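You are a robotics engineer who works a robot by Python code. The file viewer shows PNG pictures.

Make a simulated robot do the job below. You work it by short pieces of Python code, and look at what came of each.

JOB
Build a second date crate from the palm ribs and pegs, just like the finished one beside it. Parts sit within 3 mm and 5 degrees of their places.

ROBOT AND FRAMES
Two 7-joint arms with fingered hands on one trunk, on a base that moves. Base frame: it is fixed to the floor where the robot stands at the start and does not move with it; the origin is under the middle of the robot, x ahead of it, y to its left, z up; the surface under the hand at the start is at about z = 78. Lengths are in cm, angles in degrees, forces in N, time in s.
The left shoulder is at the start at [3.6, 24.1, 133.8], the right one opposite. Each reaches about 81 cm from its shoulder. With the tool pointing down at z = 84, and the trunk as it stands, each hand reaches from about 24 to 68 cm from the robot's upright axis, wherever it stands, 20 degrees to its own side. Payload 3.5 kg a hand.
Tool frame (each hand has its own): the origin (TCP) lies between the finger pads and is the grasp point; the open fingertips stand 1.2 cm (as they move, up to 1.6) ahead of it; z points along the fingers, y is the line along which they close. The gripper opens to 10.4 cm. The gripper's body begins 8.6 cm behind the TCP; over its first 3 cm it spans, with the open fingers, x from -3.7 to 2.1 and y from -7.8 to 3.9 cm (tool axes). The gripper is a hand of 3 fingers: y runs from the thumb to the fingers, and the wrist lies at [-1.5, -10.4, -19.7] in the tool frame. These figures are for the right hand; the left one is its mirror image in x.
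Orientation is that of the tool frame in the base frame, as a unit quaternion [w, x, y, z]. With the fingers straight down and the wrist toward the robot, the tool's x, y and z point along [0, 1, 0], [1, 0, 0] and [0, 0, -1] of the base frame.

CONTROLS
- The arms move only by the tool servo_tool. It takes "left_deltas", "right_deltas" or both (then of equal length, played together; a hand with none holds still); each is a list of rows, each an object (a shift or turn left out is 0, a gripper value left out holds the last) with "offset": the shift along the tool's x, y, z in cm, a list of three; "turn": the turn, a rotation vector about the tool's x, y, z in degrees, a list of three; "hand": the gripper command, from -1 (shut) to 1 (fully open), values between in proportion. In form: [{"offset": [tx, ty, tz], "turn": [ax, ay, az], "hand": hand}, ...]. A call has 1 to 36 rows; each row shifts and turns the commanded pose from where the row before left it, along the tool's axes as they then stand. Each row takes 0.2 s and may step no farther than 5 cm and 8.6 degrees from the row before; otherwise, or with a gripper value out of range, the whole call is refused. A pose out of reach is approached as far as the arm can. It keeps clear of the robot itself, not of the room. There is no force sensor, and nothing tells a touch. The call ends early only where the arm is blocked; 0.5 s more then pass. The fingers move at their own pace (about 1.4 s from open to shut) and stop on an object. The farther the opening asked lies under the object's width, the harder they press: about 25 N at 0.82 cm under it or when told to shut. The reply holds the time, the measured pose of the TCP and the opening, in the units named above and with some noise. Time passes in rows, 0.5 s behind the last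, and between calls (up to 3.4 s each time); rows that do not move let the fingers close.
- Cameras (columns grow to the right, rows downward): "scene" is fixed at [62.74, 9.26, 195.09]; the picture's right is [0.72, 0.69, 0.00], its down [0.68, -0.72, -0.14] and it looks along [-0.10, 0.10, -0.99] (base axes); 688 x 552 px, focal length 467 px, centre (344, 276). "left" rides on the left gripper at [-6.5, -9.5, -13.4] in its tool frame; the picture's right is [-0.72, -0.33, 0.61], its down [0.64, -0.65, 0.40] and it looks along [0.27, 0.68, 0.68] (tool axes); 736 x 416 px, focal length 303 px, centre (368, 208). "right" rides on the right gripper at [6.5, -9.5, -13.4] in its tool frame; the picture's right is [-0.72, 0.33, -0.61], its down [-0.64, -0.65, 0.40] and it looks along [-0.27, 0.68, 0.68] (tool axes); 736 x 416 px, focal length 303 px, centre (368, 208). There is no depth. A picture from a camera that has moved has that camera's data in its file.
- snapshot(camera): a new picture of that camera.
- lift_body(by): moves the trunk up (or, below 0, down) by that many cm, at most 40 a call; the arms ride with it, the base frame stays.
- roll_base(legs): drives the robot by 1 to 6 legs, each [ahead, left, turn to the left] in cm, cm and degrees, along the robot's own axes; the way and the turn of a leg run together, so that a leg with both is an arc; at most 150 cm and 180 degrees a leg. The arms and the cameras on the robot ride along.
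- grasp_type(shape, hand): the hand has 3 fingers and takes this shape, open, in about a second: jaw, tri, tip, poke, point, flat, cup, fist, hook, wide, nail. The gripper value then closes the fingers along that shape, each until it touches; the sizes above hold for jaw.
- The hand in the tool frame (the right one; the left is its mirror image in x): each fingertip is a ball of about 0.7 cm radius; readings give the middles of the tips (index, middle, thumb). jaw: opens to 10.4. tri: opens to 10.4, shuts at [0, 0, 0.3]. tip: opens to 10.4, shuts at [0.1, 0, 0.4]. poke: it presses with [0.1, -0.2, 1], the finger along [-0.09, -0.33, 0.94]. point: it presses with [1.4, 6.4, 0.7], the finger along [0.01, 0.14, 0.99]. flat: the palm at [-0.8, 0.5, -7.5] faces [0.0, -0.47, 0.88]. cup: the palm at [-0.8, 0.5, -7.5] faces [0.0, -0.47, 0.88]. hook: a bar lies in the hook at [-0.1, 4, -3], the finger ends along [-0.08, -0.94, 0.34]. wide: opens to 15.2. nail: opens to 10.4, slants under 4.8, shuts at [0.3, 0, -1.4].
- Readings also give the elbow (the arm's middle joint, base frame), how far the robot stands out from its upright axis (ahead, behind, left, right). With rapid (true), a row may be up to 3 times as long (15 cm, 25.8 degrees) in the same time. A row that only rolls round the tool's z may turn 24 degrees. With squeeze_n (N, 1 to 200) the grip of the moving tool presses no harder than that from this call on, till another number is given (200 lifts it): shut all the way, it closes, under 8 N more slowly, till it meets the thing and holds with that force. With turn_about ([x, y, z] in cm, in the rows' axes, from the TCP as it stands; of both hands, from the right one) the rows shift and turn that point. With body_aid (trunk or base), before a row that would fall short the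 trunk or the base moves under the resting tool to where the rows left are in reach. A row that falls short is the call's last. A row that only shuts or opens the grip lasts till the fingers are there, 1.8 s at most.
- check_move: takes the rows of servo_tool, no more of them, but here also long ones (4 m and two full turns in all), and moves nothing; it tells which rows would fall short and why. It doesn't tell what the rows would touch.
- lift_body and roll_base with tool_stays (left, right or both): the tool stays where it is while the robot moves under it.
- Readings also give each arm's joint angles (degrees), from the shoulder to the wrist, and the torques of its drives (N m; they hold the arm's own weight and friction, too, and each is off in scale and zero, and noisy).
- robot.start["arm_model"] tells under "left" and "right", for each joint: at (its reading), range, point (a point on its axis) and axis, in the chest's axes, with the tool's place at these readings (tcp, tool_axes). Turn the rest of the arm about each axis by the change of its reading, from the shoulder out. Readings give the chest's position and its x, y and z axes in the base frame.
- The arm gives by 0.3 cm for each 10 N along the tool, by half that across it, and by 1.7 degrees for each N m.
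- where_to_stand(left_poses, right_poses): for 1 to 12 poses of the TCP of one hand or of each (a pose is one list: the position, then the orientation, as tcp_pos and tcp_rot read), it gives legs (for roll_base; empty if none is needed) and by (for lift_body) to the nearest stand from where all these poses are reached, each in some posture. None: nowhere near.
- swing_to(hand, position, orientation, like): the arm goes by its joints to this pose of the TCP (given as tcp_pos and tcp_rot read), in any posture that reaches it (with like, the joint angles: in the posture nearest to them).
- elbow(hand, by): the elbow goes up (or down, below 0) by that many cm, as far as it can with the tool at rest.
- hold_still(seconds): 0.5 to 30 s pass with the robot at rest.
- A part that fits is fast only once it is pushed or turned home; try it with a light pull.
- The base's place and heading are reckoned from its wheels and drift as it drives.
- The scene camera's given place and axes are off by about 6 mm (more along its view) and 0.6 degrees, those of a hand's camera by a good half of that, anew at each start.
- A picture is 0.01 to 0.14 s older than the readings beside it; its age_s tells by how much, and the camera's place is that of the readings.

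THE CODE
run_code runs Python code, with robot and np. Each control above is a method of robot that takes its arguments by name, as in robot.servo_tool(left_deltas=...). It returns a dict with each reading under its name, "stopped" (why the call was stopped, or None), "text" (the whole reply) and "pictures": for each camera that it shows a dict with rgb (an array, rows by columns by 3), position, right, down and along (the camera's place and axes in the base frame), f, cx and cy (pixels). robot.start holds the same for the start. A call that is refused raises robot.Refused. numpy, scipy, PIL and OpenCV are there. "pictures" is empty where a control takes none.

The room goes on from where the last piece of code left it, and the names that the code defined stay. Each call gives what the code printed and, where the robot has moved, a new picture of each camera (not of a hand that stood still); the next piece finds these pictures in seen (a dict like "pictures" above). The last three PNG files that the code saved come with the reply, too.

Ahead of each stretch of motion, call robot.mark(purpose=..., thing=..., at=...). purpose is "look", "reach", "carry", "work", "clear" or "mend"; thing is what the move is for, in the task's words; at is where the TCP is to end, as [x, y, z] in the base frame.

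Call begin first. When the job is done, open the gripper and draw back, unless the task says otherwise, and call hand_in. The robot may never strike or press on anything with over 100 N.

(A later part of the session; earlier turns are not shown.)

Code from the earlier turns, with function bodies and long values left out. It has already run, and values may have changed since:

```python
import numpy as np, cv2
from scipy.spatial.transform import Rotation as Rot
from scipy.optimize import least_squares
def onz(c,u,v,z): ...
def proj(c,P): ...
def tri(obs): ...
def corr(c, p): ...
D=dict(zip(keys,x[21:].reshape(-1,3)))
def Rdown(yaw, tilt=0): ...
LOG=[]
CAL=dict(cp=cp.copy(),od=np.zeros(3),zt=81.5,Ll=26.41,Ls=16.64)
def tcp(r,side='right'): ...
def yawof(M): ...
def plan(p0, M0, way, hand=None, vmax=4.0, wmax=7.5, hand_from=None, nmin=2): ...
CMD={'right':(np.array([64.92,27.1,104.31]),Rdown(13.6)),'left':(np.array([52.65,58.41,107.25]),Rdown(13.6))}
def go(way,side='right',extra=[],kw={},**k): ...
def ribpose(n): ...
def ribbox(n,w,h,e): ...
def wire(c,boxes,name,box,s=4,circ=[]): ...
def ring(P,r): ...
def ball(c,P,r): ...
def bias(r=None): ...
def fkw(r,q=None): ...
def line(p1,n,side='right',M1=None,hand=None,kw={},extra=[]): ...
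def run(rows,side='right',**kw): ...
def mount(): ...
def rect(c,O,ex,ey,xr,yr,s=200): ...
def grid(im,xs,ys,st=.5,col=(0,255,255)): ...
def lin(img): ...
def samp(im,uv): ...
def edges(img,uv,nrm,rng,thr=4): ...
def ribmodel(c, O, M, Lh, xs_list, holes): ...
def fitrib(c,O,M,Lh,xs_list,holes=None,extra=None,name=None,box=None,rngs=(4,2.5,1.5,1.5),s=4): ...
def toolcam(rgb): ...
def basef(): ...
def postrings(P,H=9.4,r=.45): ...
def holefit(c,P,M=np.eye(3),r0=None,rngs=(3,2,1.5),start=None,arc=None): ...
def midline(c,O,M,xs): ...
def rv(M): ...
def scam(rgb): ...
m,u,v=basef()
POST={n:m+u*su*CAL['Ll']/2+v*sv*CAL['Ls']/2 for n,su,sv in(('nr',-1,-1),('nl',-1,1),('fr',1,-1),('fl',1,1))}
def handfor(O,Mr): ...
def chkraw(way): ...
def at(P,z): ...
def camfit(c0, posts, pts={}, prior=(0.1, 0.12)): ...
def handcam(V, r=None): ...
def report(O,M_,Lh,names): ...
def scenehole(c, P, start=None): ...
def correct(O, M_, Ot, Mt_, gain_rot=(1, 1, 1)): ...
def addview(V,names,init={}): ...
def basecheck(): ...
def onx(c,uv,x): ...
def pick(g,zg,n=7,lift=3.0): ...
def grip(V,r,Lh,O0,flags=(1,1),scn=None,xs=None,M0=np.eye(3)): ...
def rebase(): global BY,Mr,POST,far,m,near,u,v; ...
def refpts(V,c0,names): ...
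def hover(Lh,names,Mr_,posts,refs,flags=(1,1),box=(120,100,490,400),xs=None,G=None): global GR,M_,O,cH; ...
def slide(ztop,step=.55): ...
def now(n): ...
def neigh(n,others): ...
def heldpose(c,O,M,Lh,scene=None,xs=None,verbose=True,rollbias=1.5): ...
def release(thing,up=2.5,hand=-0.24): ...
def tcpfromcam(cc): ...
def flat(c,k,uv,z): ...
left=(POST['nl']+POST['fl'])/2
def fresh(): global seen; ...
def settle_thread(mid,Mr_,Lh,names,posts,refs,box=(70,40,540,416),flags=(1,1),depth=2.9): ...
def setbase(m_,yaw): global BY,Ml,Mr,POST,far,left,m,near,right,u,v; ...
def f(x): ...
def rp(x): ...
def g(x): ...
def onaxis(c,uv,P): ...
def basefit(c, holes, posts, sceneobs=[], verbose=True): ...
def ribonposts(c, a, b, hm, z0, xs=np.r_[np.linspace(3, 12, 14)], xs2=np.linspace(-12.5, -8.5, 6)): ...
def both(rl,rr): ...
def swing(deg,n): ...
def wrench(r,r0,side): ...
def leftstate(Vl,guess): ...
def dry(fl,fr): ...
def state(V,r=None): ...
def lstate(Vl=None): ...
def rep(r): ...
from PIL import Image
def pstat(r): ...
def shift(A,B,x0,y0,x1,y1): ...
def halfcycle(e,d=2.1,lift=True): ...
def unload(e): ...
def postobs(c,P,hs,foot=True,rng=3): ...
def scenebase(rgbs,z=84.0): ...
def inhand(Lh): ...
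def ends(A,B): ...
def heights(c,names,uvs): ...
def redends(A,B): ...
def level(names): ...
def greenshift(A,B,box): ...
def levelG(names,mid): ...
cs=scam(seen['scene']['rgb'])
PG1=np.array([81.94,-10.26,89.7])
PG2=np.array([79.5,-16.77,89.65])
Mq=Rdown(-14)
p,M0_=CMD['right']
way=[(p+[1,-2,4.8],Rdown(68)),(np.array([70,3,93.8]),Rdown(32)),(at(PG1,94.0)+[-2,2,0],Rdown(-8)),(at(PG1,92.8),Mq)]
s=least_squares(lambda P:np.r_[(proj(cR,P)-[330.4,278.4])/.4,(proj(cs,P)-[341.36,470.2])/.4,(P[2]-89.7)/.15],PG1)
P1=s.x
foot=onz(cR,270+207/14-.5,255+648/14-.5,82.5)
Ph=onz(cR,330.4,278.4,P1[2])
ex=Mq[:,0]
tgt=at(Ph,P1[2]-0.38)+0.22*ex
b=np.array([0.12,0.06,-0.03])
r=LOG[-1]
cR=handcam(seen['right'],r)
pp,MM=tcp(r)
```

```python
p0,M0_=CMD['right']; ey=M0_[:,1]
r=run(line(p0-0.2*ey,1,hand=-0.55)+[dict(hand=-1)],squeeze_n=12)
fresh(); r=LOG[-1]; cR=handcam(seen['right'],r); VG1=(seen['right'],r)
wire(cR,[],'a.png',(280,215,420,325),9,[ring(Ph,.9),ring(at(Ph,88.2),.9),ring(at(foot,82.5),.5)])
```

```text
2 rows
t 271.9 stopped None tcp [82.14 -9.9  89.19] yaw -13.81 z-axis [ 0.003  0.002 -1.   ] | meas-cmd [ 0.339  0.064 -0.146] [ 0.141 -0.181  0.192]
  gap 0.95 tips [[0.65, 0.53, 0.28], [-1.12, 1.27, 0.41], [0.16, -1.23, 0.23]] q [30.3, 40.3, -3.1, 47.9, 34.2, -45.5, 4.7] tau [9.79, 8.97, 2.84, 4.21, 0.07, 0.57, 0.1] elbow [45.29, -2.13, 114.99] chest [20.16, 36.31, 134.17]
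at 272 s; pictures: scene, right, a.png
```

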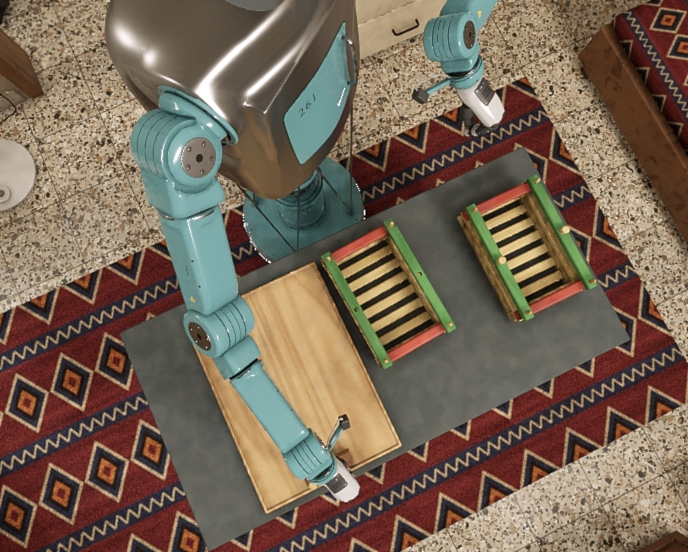

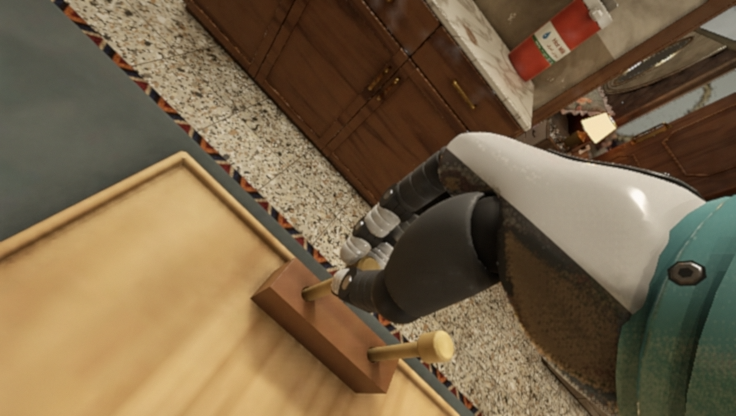

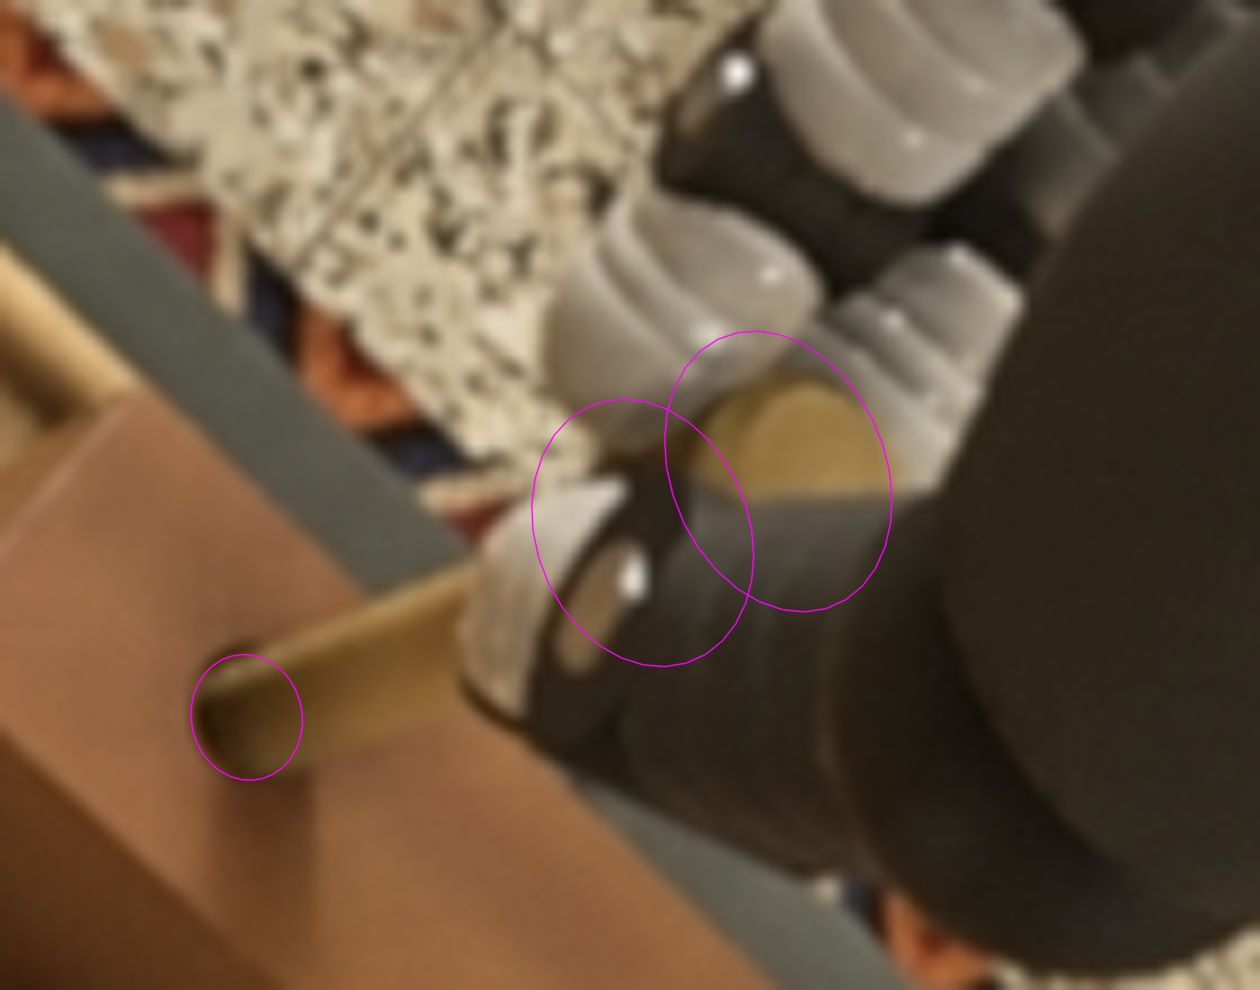

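```python
robot.mark(purpose="mend",thing="first peg",at=[82.05,-10.25,89.3])
p0,M0_=CMD['right']; ex=M0_[:,0]
r=run(line(p0,1,hand=-0.5)+line(p0-0.35*ex+[0,0,0.1],2,hand=-0.5))
fresh(); r=LOG[-1]; cR=handcam(seen['right'],r)
wire(cR,[],'a.png',(280,215,420,325),9,[ring(Ph,.9),ring(at(Ph,88.2),.9),ring(at(foot,82.5),.5)])
pp,MM=tcp(r); print('old head in tool',MM.T@(Ph-pp),'foot',MM.T@(foot-pp))
```

```text
3 rows
t 273.6 stopped None tcp [ 82.07 -10.15  89.39] yaw -13.9 z-axis [ 0.003  0.002 -1.   ] | meas-cmd [ 0.354  0.153 -0.046] [ 0.141 -0.181  0.102]
  gap 2.66 tips [[0.55, 1.94, 0.4], [-1.04, 1.96, 0.4], [0.05, -2.15, 0.26]] q [29.8, 40.7, -2.8, 48.4, 34.7, -45.7, 4.6] tau [9.67, 9.29, 3.09, 4.8, 0.14, 0.44, 0.09] elbow [45.06, -2.62, 115.06] chest [20.15, 36.31, 134.17]
old head in tool [-0.016 -0.003 -0.296] foot [-0.104  0.     6.89 ]
at 274 s; pictures: scene, right, a.png
```

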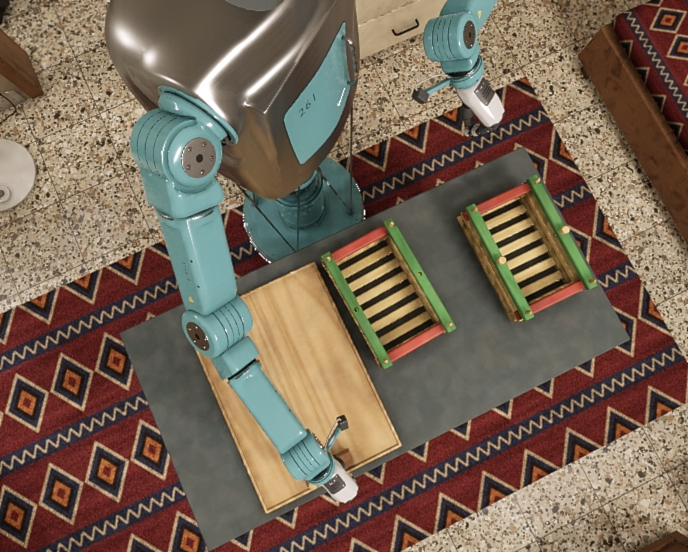

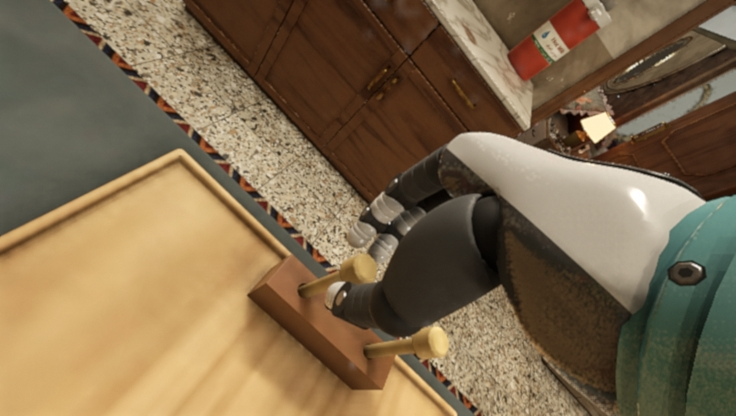

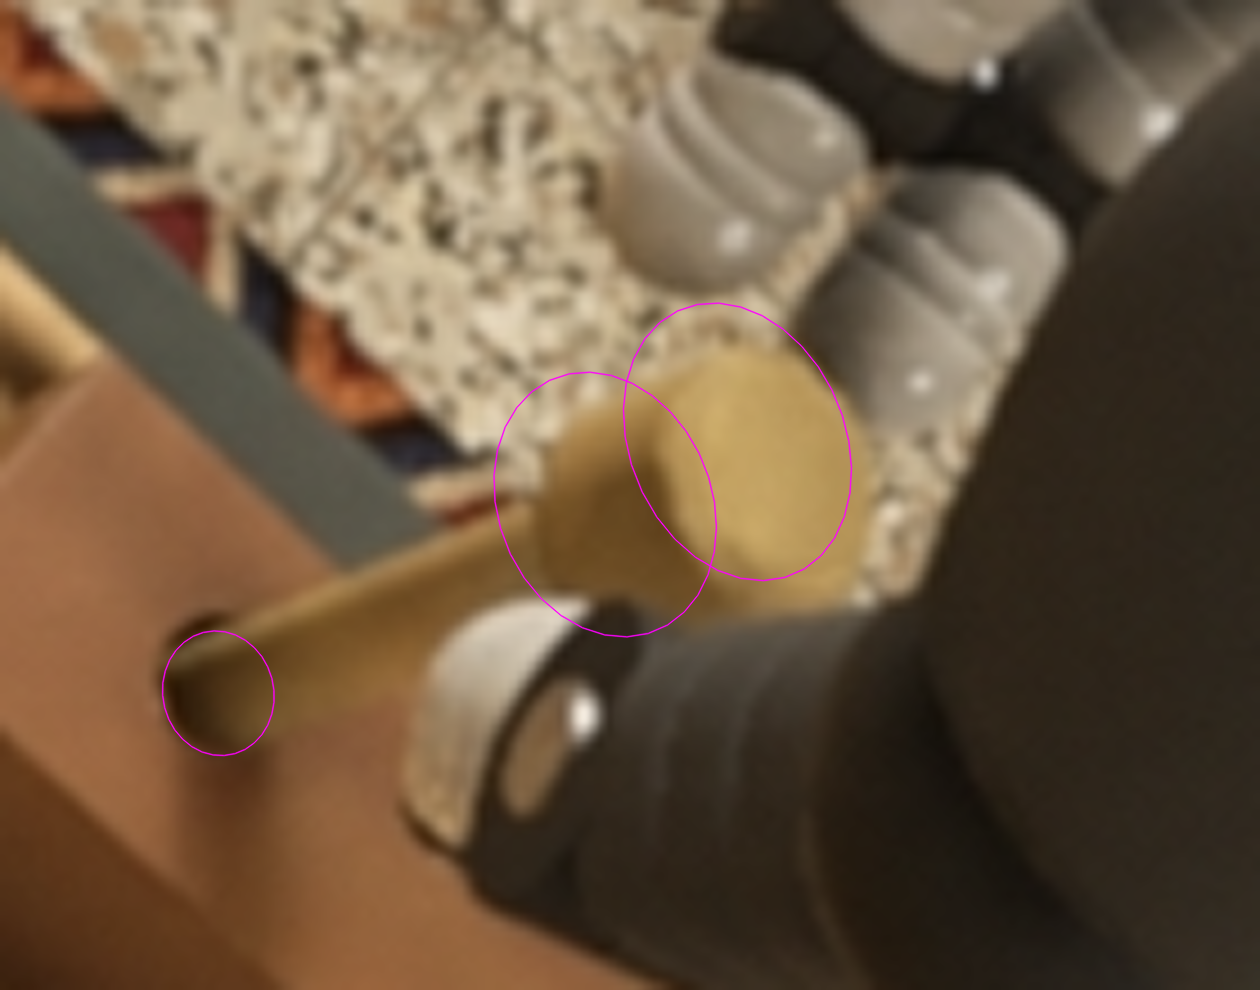

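```python
p0,M0_=CMD['right']; ex=M0_[:,0]; ey=M0_[:,1]
r=run(line(p0-0.15*ex-0.08*ey,1,hand=-0.65)+[dict(hand=-0.865)],squeeze_n=200)
fresh(); r=LOG[-1]; cR=handcam(seen['right'],r); VG1=(seen['right'],r)
wire(cR,[],'a.png',(280,215,420,325),9,[ring(at(foot,89.7),.9),ring(at(foot,82.5),.5)])
def headfromtips(r):
    T=np.array(r['right_fingertips'])[:,:2]
    s=least_squares(lambda x:np.linalg.norm(T-x[:2],axis=1)-x[2],[0,0,1.4]); a=np.degrees(np.arctan2(*(T-s.x[:2]).T[::-1]))
    print('head centre from tips',s.x,'contact angles',a); return s.x
headfromtips(r)
```

```text
2 rows
t 274.9 stopped None tcp [ 81.99 -10.42  89.44] yaw -13.81 z-axis [ 0.002  0.001 -1.   ] | meas-cmd [0.387 0.009 0.004] [ 0.071 -0.09   0.192]
  gap 1.34 tips [[0.55, 1.03, 0.35], [-1.11, 1.19, 0.27], [0.08, -1.41, 0.22]] q [29.7, 40.8, -2.7, 48.3, 35.0, -45.6, 4.2] tau [9.6, 9.32, 2.9, 4.46, -0.07, 0.5, 0.11] elbow [44.79, -2.52, 115.39] chest [20.17, 36.31, 134.17]
head centre from tips [-0.392 -0.054  1.436] contact angles [ 48.998 119.991 -70.804]
at 275 s; pictures: scene, right, a.png
```

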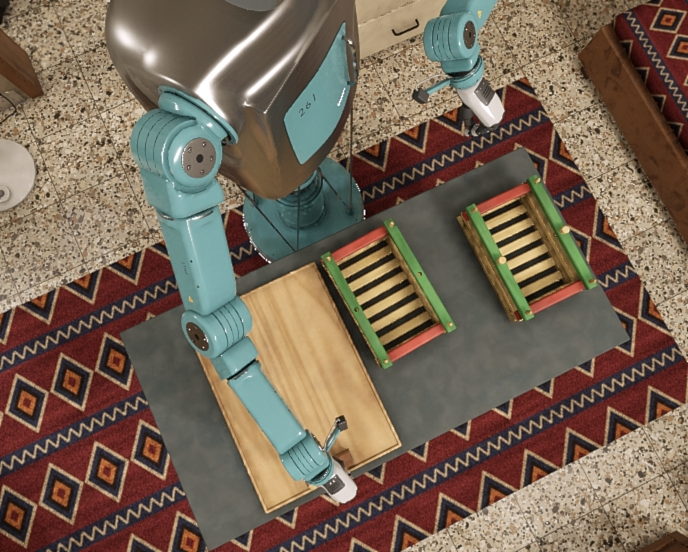

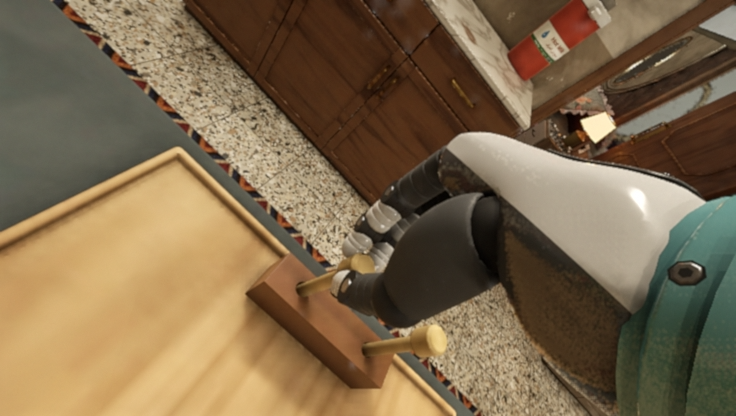

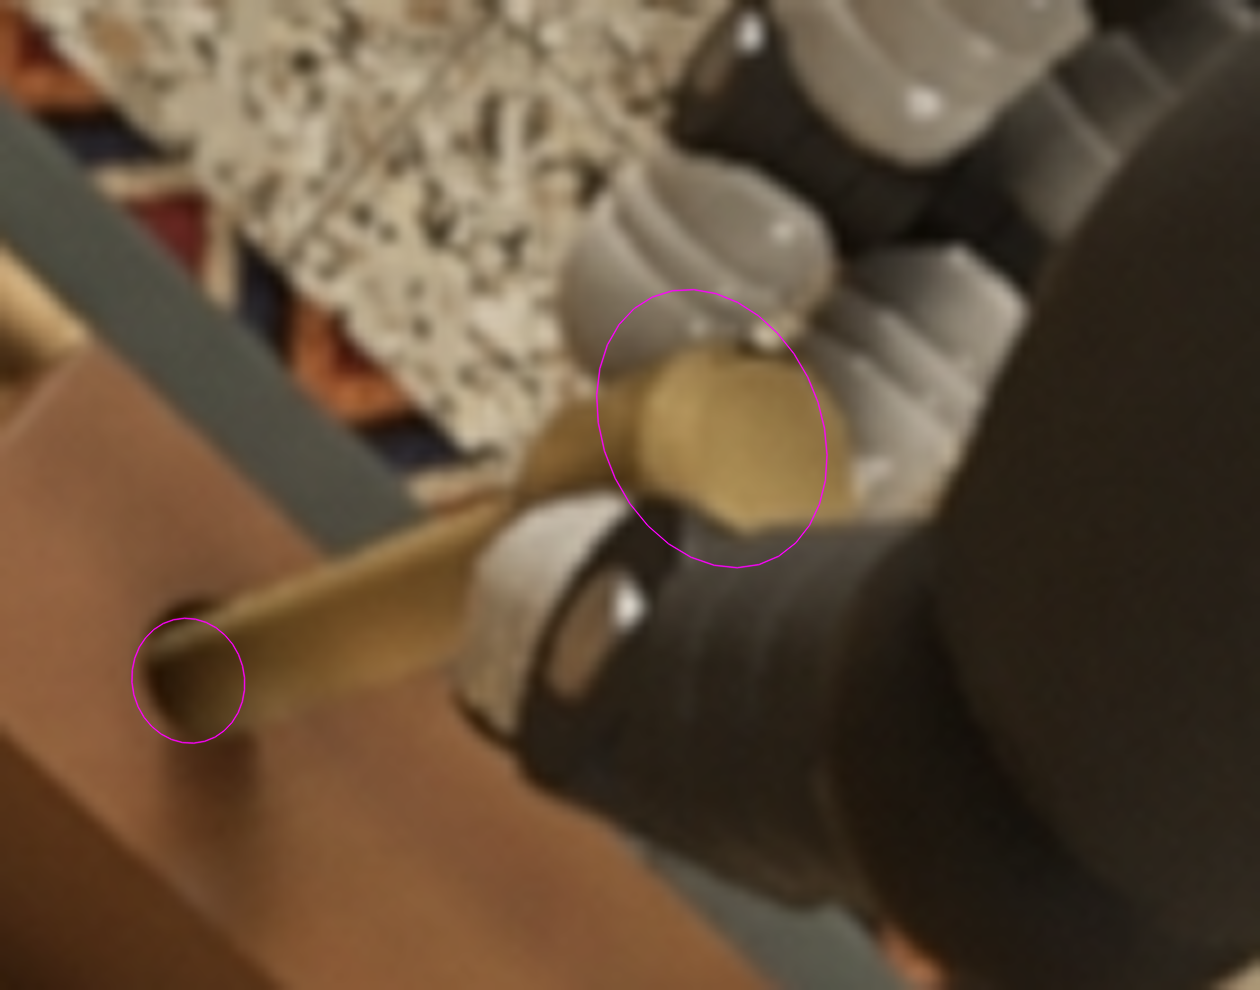

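```python
robot.mark(purpose="carry",thing="first peg into the left middle holes",at=[float(a) for a in at(left,89.4)])
p0,M0_=CMD['right']
r=run(line(p0+[0,0,0.8],2)+line(p0+[0,0,5.6],6))
fresh(); r=LOG[-1]; cR=handcam(seen['right'],r); headfromtips(r)
wire(cR,[],'a.png',(240,235,400,345),8,[ring(at(foot,82.5),.55)])
```

```text
8 rows
t 277.2 stopped None tcp [ 81.86 -10.45  94.95] yaw -13.9 z-axis [ 0.003  0.002 -1.   ] | meas-cmd [ 0.257 -0.021 -0.086] [ 0.141 -0.181  0.102]
  gap 1.25 tips [[0.57, 0.99, 0.27], [-1.11, 1.19, 0.27], [0.08, -1.41, 0.22]] q [27.2, 45.0, -0.8, 60.8, 34.9, -55.8, 9.4] tau [9.7, 9.24, 3.35, 4.25, 0.0, 0.57, 0.02] elbow [43.81, -4.58, 115.67] chest [20.15, 36.31, 134.17]
head centre from tips [-0.407 -0.061  1.435] contact angles [ 47.079 119.344 -70.157]
at 277 s; pictures: scene, right, a.png
```

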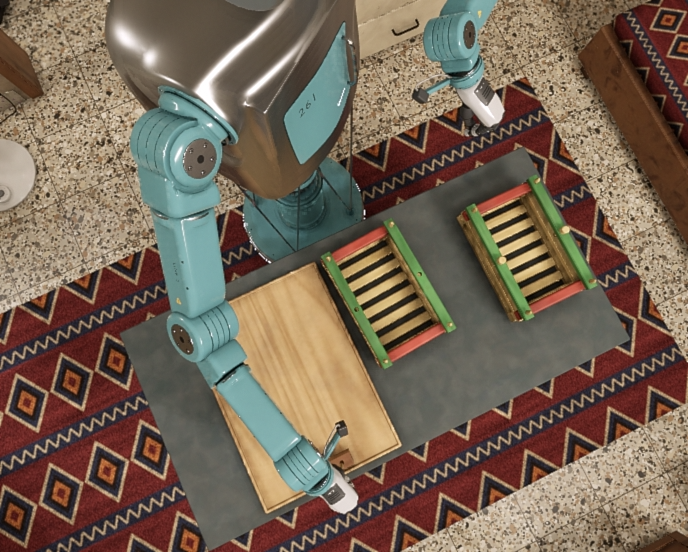

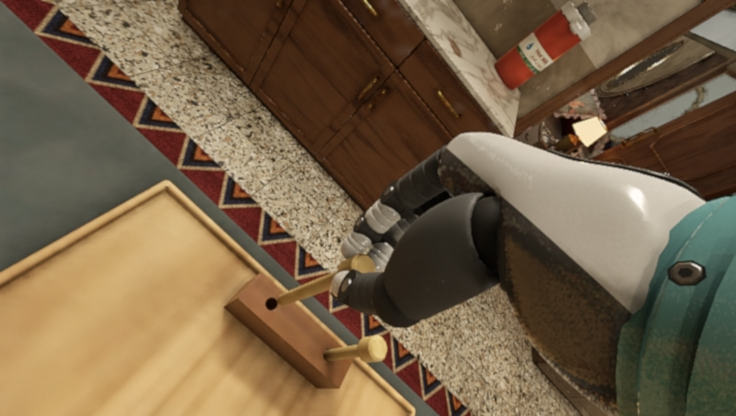

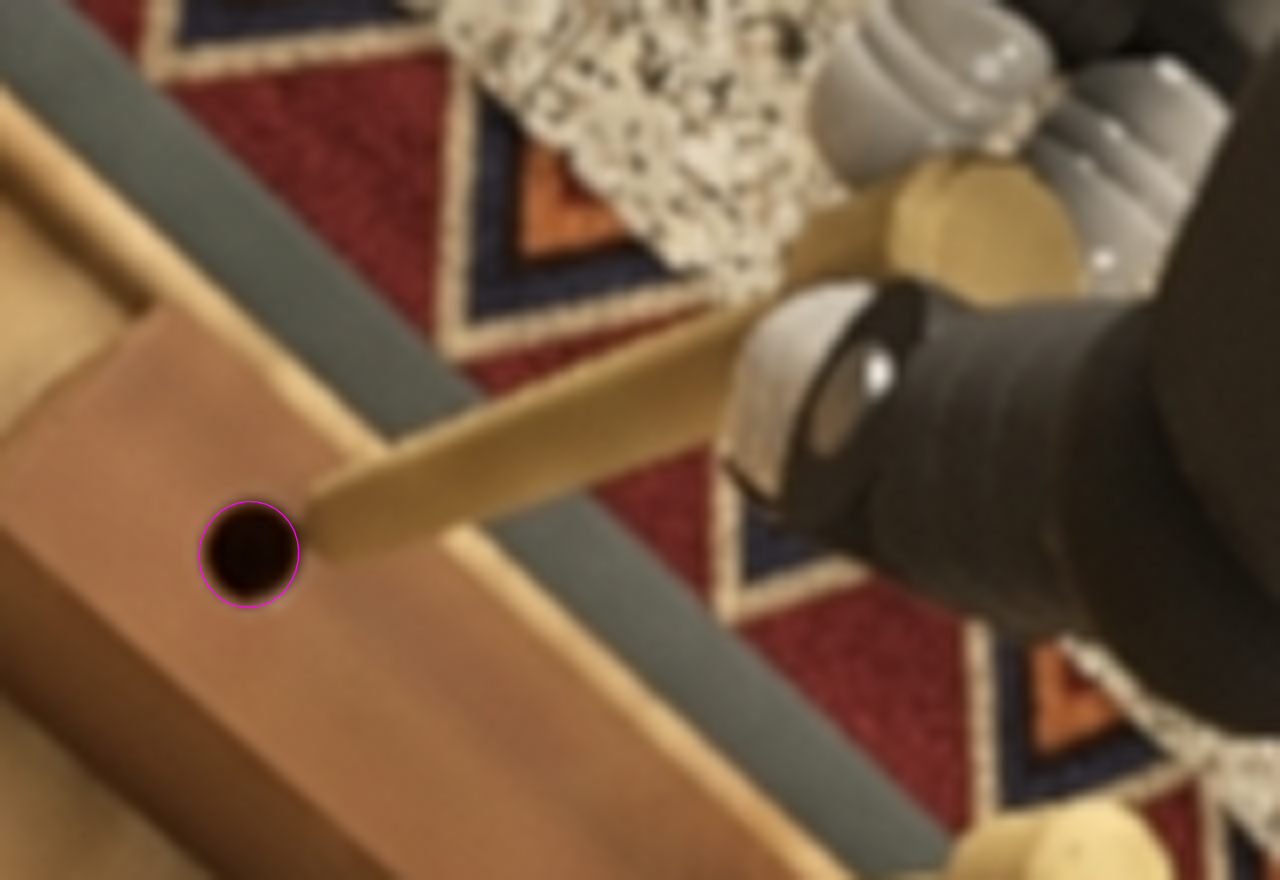

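```python
p0,M0_=CMD['right']; Mt_=Rdown(55)
HL=at((left+np.array([65.30,33.98,0]))/2,88.0)
way=[(np.array([79,-4.5,100.3]),Rdown(-5)),(np.array([70.5,14,102.2]),Rdown(24)),(at(HL,101.6)-3*v,Rdown(52)),(at(HL,100.2),Mt_)]
rows=plan(*CMD['right'],way+[(at(HL,89.3),Mt_)],vmax=3.3); txt=robot.check_move(right_deltas=rows)['text']; print(txt)
if txt.startswith('every'):
    r=go(way,vmax=3.3,extra=[{}]); headfromtips(r)
    fresh(); sl=robot.snapshot(camera='left')['pictures']['left']; cl=corr(sl,CAL['cp'][1]); cR=handcam(seen['right'],r)
    wire(cR,[],'a.png',(230,235,400,345),8,[ring(HL,.55)])
    wire(cl,[],'b.png',(640,0,736,120),9,[ring(HL,.55)])
```

```text
every row is in reach
right fingertips at the last pose, as now bent (base frame): [[65.6, 35.2, 88.9], [67.1, 34.4, 88.9], [64.6, 32.9, 88.9]]
19 rows
t 281.3 stopped None tcp [ 65.44  34.09 100.04] yaw 55.2 z-axis [ 0.006 -0.002 -1.   ] | meas-cmd [ 0.144  0.092 -0.16 ] [-0.103 -0.328  0.196]
  gap 1.09 tips [[0.77, 0.8, 0.4], [-1.06, 1.16, 0.42], [0.08, -1.32, 0.22]] q [27.8, 28.3, -32.2, 111.0, 40.0, -77.0, -0.1] tau [8.9, 2.37, 4.02, 4.49, 0.09, 0.62, 0.14] elbow [43.94, 3.82, 110.63] chest [20.15, 36.31, 134.17]
head centre from tips [-0.34  -0.011  1.375] contact angles [ 36.155 121.587 -72.212]
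at 281 s; pictures: scene, right, a.png, b.png
```

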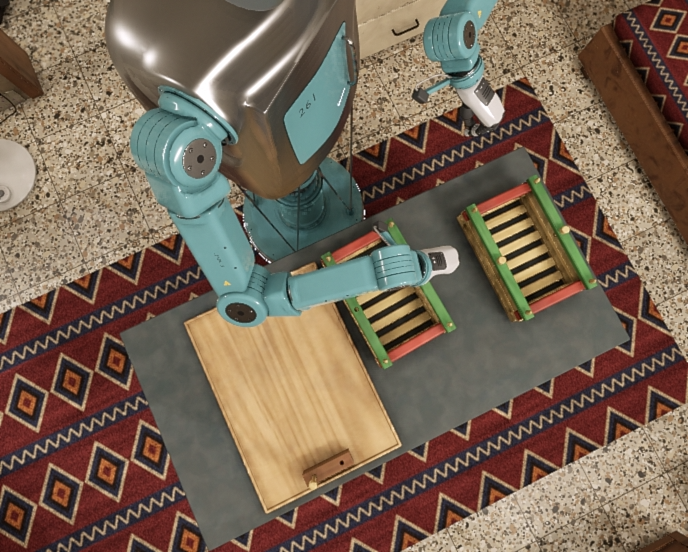

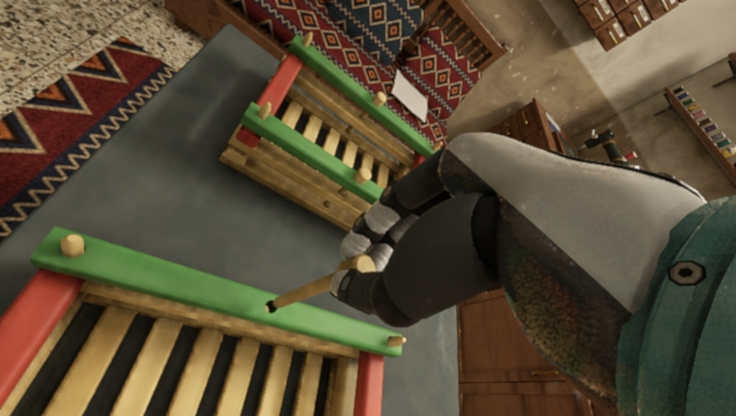

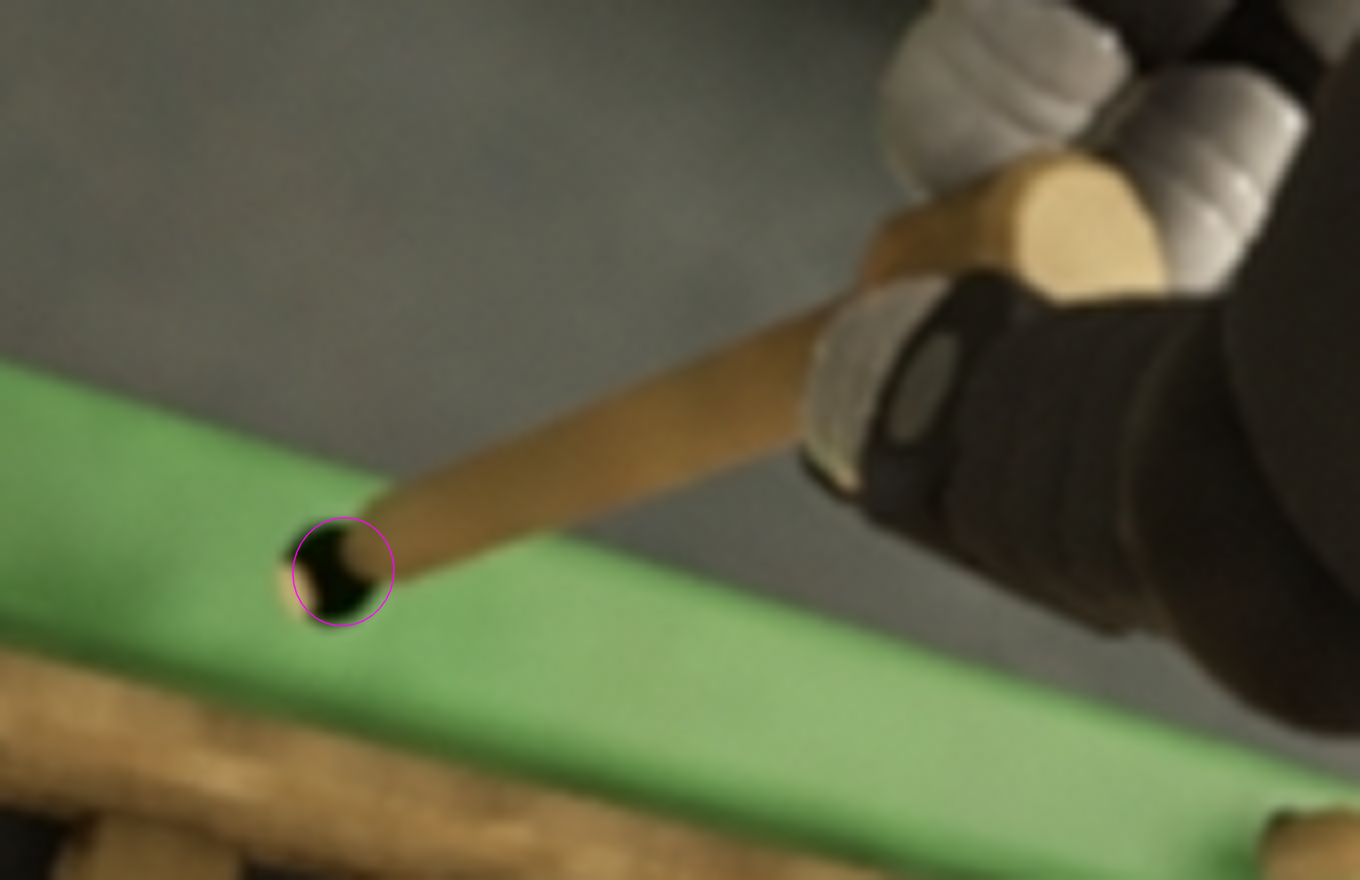

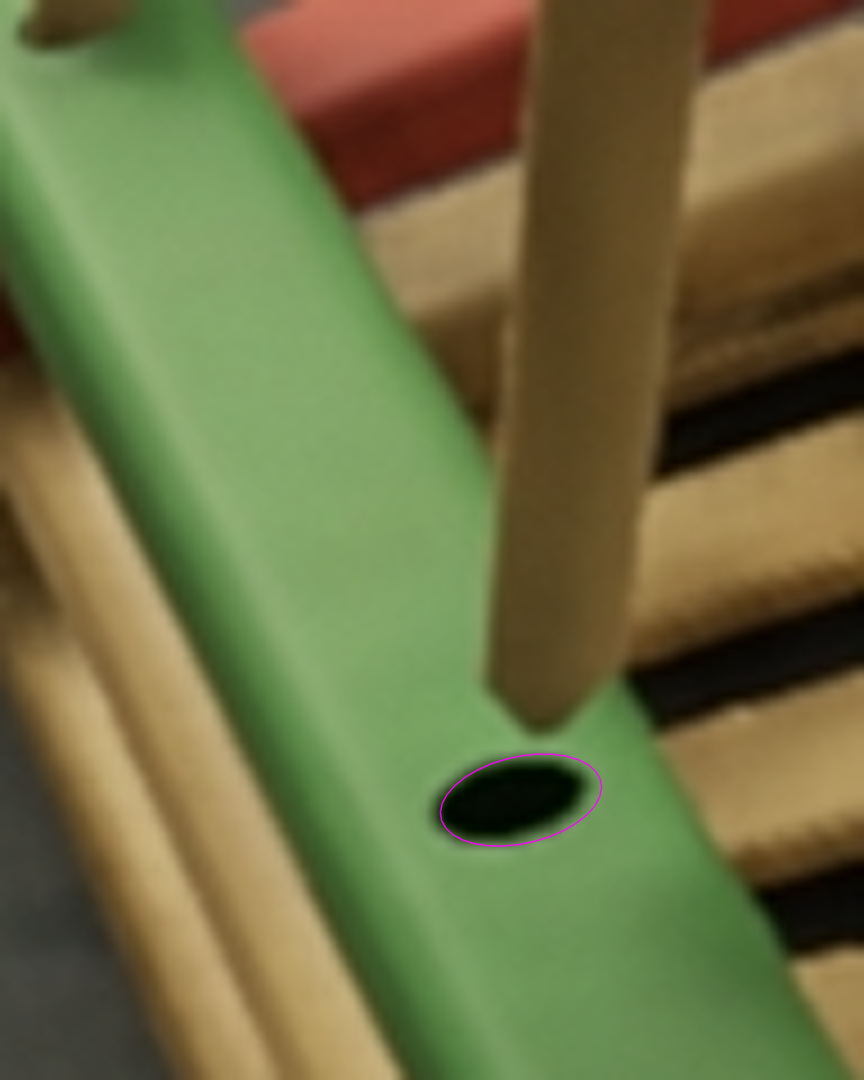

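```python
def shifted(c,P,uv):
    # small camera shift so that P projects on uv
    s=least_squares(lambda x:np.r_[(proj(corr(c,np.r_[x,0,0,0]),P)-uv)/.05,x/.2],np.zeros(3)); return corr(c,np.r_[s.x,0,0,0])
def shankobs(c,T,a,ss,rng=3,rad=.49):
    A=T+np.outer(ss,a); d=A[0]-c['position']; n=np.cross(a,d); n/=np.linalg.norm(n)
    u0=proj(c,A);t=proj(c,A+a*.01)-u0;t/=np.linalg.norm(t,axis=1)[:,None];nr=np.c_[t[:,1],-t[:,0]]
    E1,o1=edges(c['rgb'],proj(c,A+rad*n),nr,rng);E2,o2=edges(c['rgb'],proj(c,A-rad*n),nr,rng)
    w=np.abs(((E1-E2)*nr).sum(1))/np.abs(((proj(c,A+rad*n)-proj(c,A-rad*n))*nr).sum(1)); ok=o1&o2&(np.abs(w-1)<.17)
    return ss[ok],((E1+E2)/2)[ok],nr[ok],np.median(w[ok])*rad
def pegfit(cams,T0,a0,L0,obs,Lsig=1.0,headtool=None):
    x=np.r_[T0,a0[:2]/a0[2],L0]
    un=lambda x:(x[:3],np.r_[x[3:5],1]/np.linalg.norm(np.r_[x[3:5],1]),x[5])
    for rng in (4,2.5,2):
        T,a,L=un(x); ob=[shankobs(c,T,a,ss,rng) for c,ss in cams]
        def f(x):
            T,a,L=un(x); r=[[(L-L0)/Lsig]]
            for (c,_),(ss,mid,nr,w) in zip(cams,ob): r.append(((proj(c,T+np.outer(ss,a))-mid)*nr).sum(1)/.3/np.sqrt(len(ss)/3))
            for c,kind,uv,sg in obs: r.append((proj(c,T+(L*a if kind=='head' else kind*a))-uv)/sg)
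            if headtool is not None:
                p,M=tcp(LOG[-1]); r.append((M.T@(T+L*a-p)-headtool[0])/headtool[1])
            return np.concatenate(r)
        so=least_squares(f,x,loss='soft_l1');x=so.x
    T,a,L=un(x); p,M=tcp(LOG[-1])
    print('n',[len(o[0]) for o in ob],'rad',[round(o[3],3) for o in ob],'res',np.round(so.fun[-9:],1))
    print('tip',T,'lean deg',np.degrees(x[3:5]),'L',L,'head in tool',M.T@(T+L*a-p),'tip in tool',M.T@(T-p)); return T,a,L
hr=holefit(cR,HL,start=(270.75,306.1),rngs=(1.5,1.5))[0]; hl=holefit(cl,HL,start=(696.3,88.5),rngs=(2,1.5))[0]; print(hr,hl)
cR2=shifted(cR,HL,(hr+np.array([270.75,306.1]))/2); cl2=shifted(cl,HL,hl); print(cR2['position']-cR['position'],cl2['position']-cl['position'])
T,a,L=pegfit([(cR2,np.linspace(1.2,6.8,14)),(cl2,np.linspace(1.2,7.5,14))],at(HL,89.0)+[0.05,-0.05,0],np.array([0.02,0,1.]),11.2,[(cl2,0.,np.array([699.8,79.5]),.7),(cR2,'head',np.array([366,265.1]),.7)])
print('tip off hole',T-HL)
wire(cR2,[],'a.png',(230,235,400,345),8,[ring(HL,.55),ring(T,.2),ring(T+a,.49),ring(T+a*L,.9),ring(T+a*(L-1.5),.9)])
wire(cl2,[],'b.png',(640,0,736,120),9,[ring(HL,.55),ring(T,.2),ring(T+a,.49),ring(T+7*a,.49)])
```

```text
[271.057 306.069] [696.015  88.388]
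[0.119 0.001 0.049] [-0.056 -0.056 -0.008]
n [14, 12] rad [np.float64(0.459), np.float64(0.45)] res [ 1.3 -0.6 -0.3 -0.4  0.7  0.7  0.1  0.4  1.7]
tip [65.083 33.95  89.282] lean deg [ 3.038 -0.055] L 11.288247252836156 head in tool [-0.287  0.015 -0.512] tip in tool [ 0.275 -0.338 10.756]
tip off hole [-0.213 -0.047  1.282]
at 281 s; pictures: a.png, b.png
```

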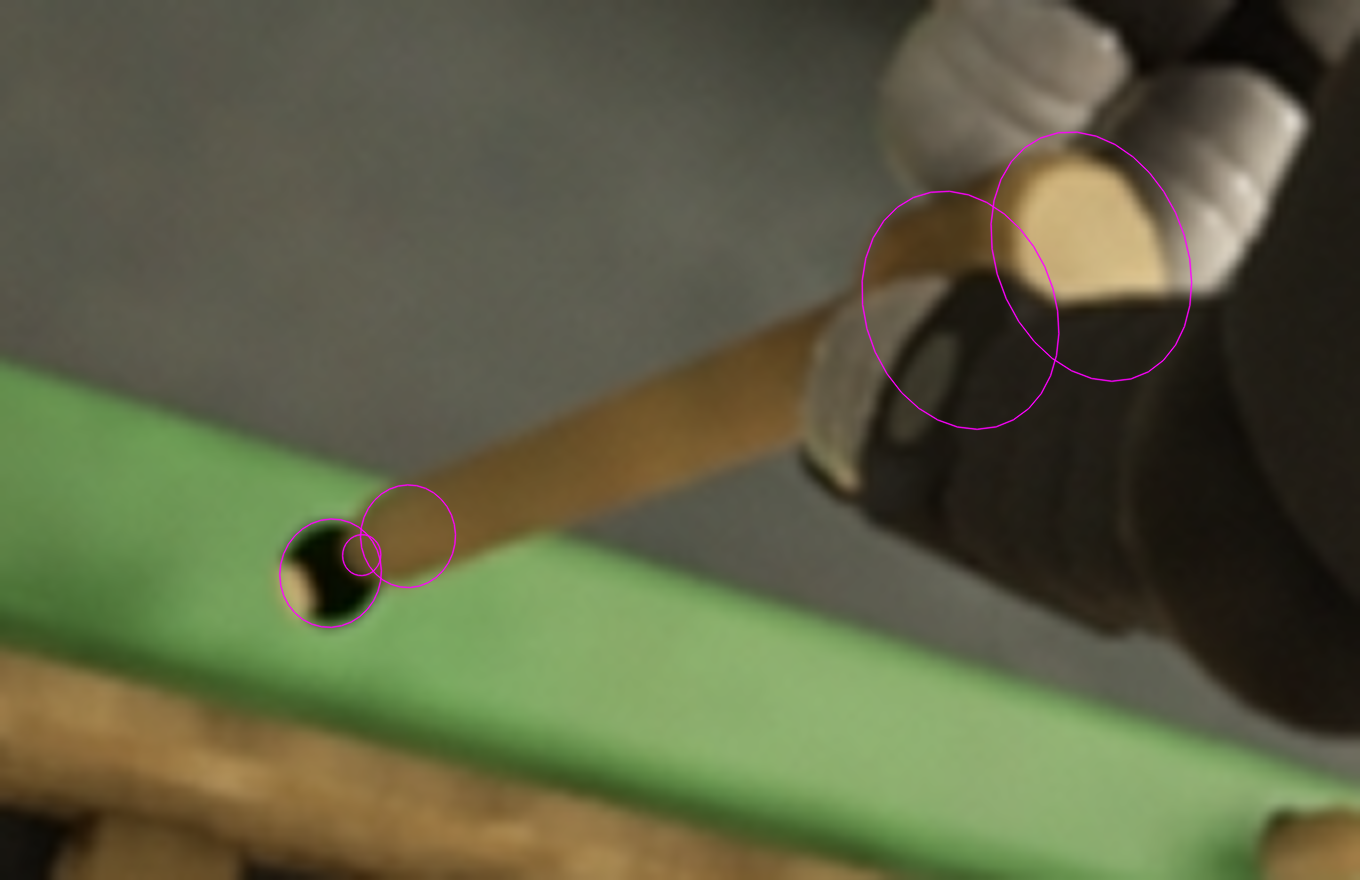

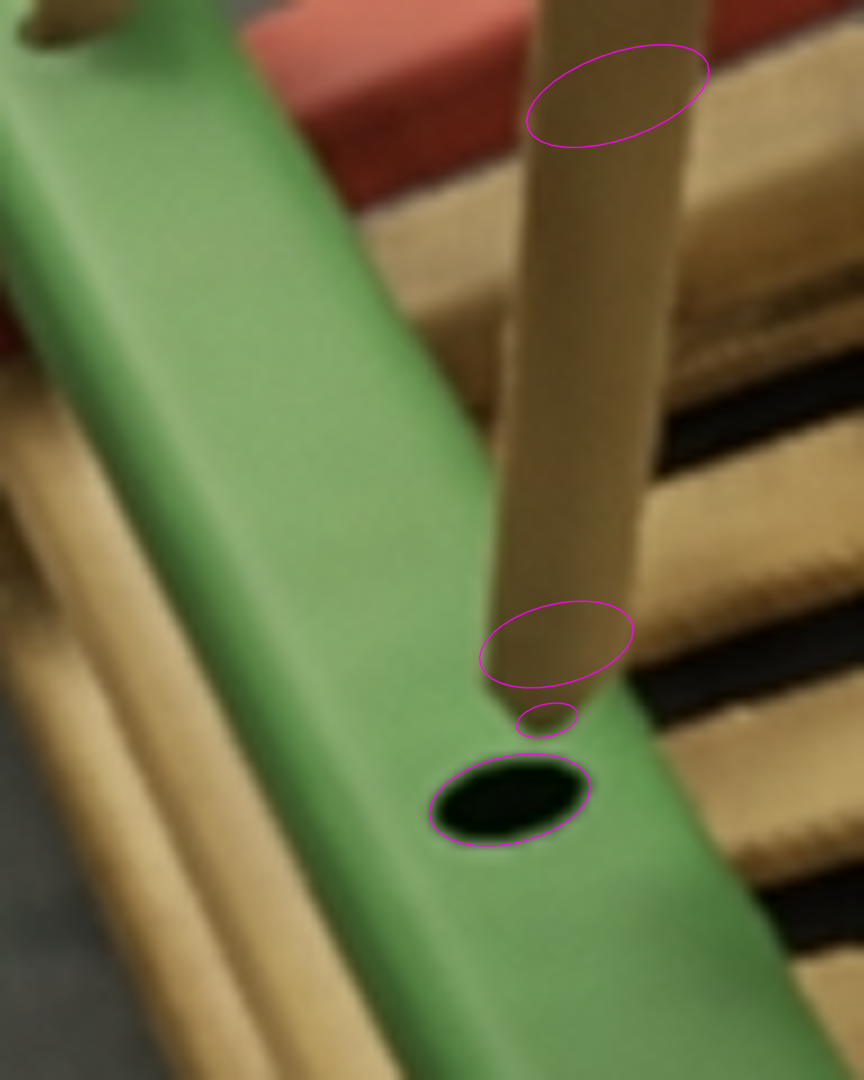

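```python
def pegcorrect(T,a,Tt,gain=1.0):
    w=np.cross(a,[0,0,1.])*gain; Rr=Rot.from_rotvec(w).as_matrix(); p,M=CMD['right']
    return Rr@(p-T)+Tt,Rr@M,Rr@a
p1,M1,a1=pegcorrect(T,a,at(HL,88.55),0.95); print(p1-CMD['right'][0])
r=run(line(p1,3,M1=M1)); headfromtips(r)
fresh(); sl=robot.snapshot(camera='left')['pictures']['left']; cl=corr(sl,CAL['cp'][1]); cR=handcam(seen['right'],r)
D['nlt']=at(POST['nl'],89.95)
cR2=corr(cR,np.r_[0.1,0,0.04,0,0,0]); cl2=shifted(cl,HL,hl)
T,a,L=pegfit([(cR2,np.linspace(1.2,6.8,14)),(cl2,np.linspace(1.2,7.5,14))],at(HL,88.55),a1,11.28,[(cR2,'head',np.array([366,265.1]),.7)],Lsig=.02,headtool=(np.array([-.29,.015,-.5]),np.array([.3,.3,.1])))
print('tip off hole',T-HL)
wire(cR2,[],'a.png',(230,235,400,345),8,[ring(HL,.55),ring(T,.2),ring(T+.7*a,.46),ring(T+a*L,.9)])
wire(cl2,[],'b.png',(640,0,736,120),9,[ring(HL,.55),ring(T,.2),ring(T+.7*a,.46),ring(T+7*a,.46)])
```

```text
[-0.337  0.057 -0.735]
3 rows
t 282.3 stopped None tcp [65.16 34.08 99.37] yaw 55.23 z-axis [ 0.05  -0.001 -0.999] | meas-cmd [ 0.201  0.025 -0.095] [-0.015  0.018  0.196]
  gap 1.09 tips [[0.77, 0.8, 0.4], [-1.06, 1.16, 0.42], [0.08, -1.32, 0.22]] q [25.4, 28.8, -32.7, 112.8, 36.8, -74.4, 0.0] tau [9.63, 1.47, 3.54, 4.15, 0.03, 0.47, 0.14] elbow [43.06, 3.6, 110.17] chest [20.15, 36.32, 134.17]
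head centre from tips [-0.34  -0.011  1.375] contact angles [ 36.155 121.587 -72.212]
n [14, 14] rad [np.float64(0.451), np.float64(0.467)] res [ 1.5  0.3  0.4 -0.8  0.3  2.1  0.   0.2 -0.1]
tip [65.137 33.967 88.618] lean deg [1.415 0.083] L 11.280003298542027 head in tool [-0.286  0.081 -0.511] tip in tool [ 0.402 -0.404 10.738]
tip off hole [-0.159 -0.031  0.618]
at 282 s; pictures: scene, right, a.png, b.png
```

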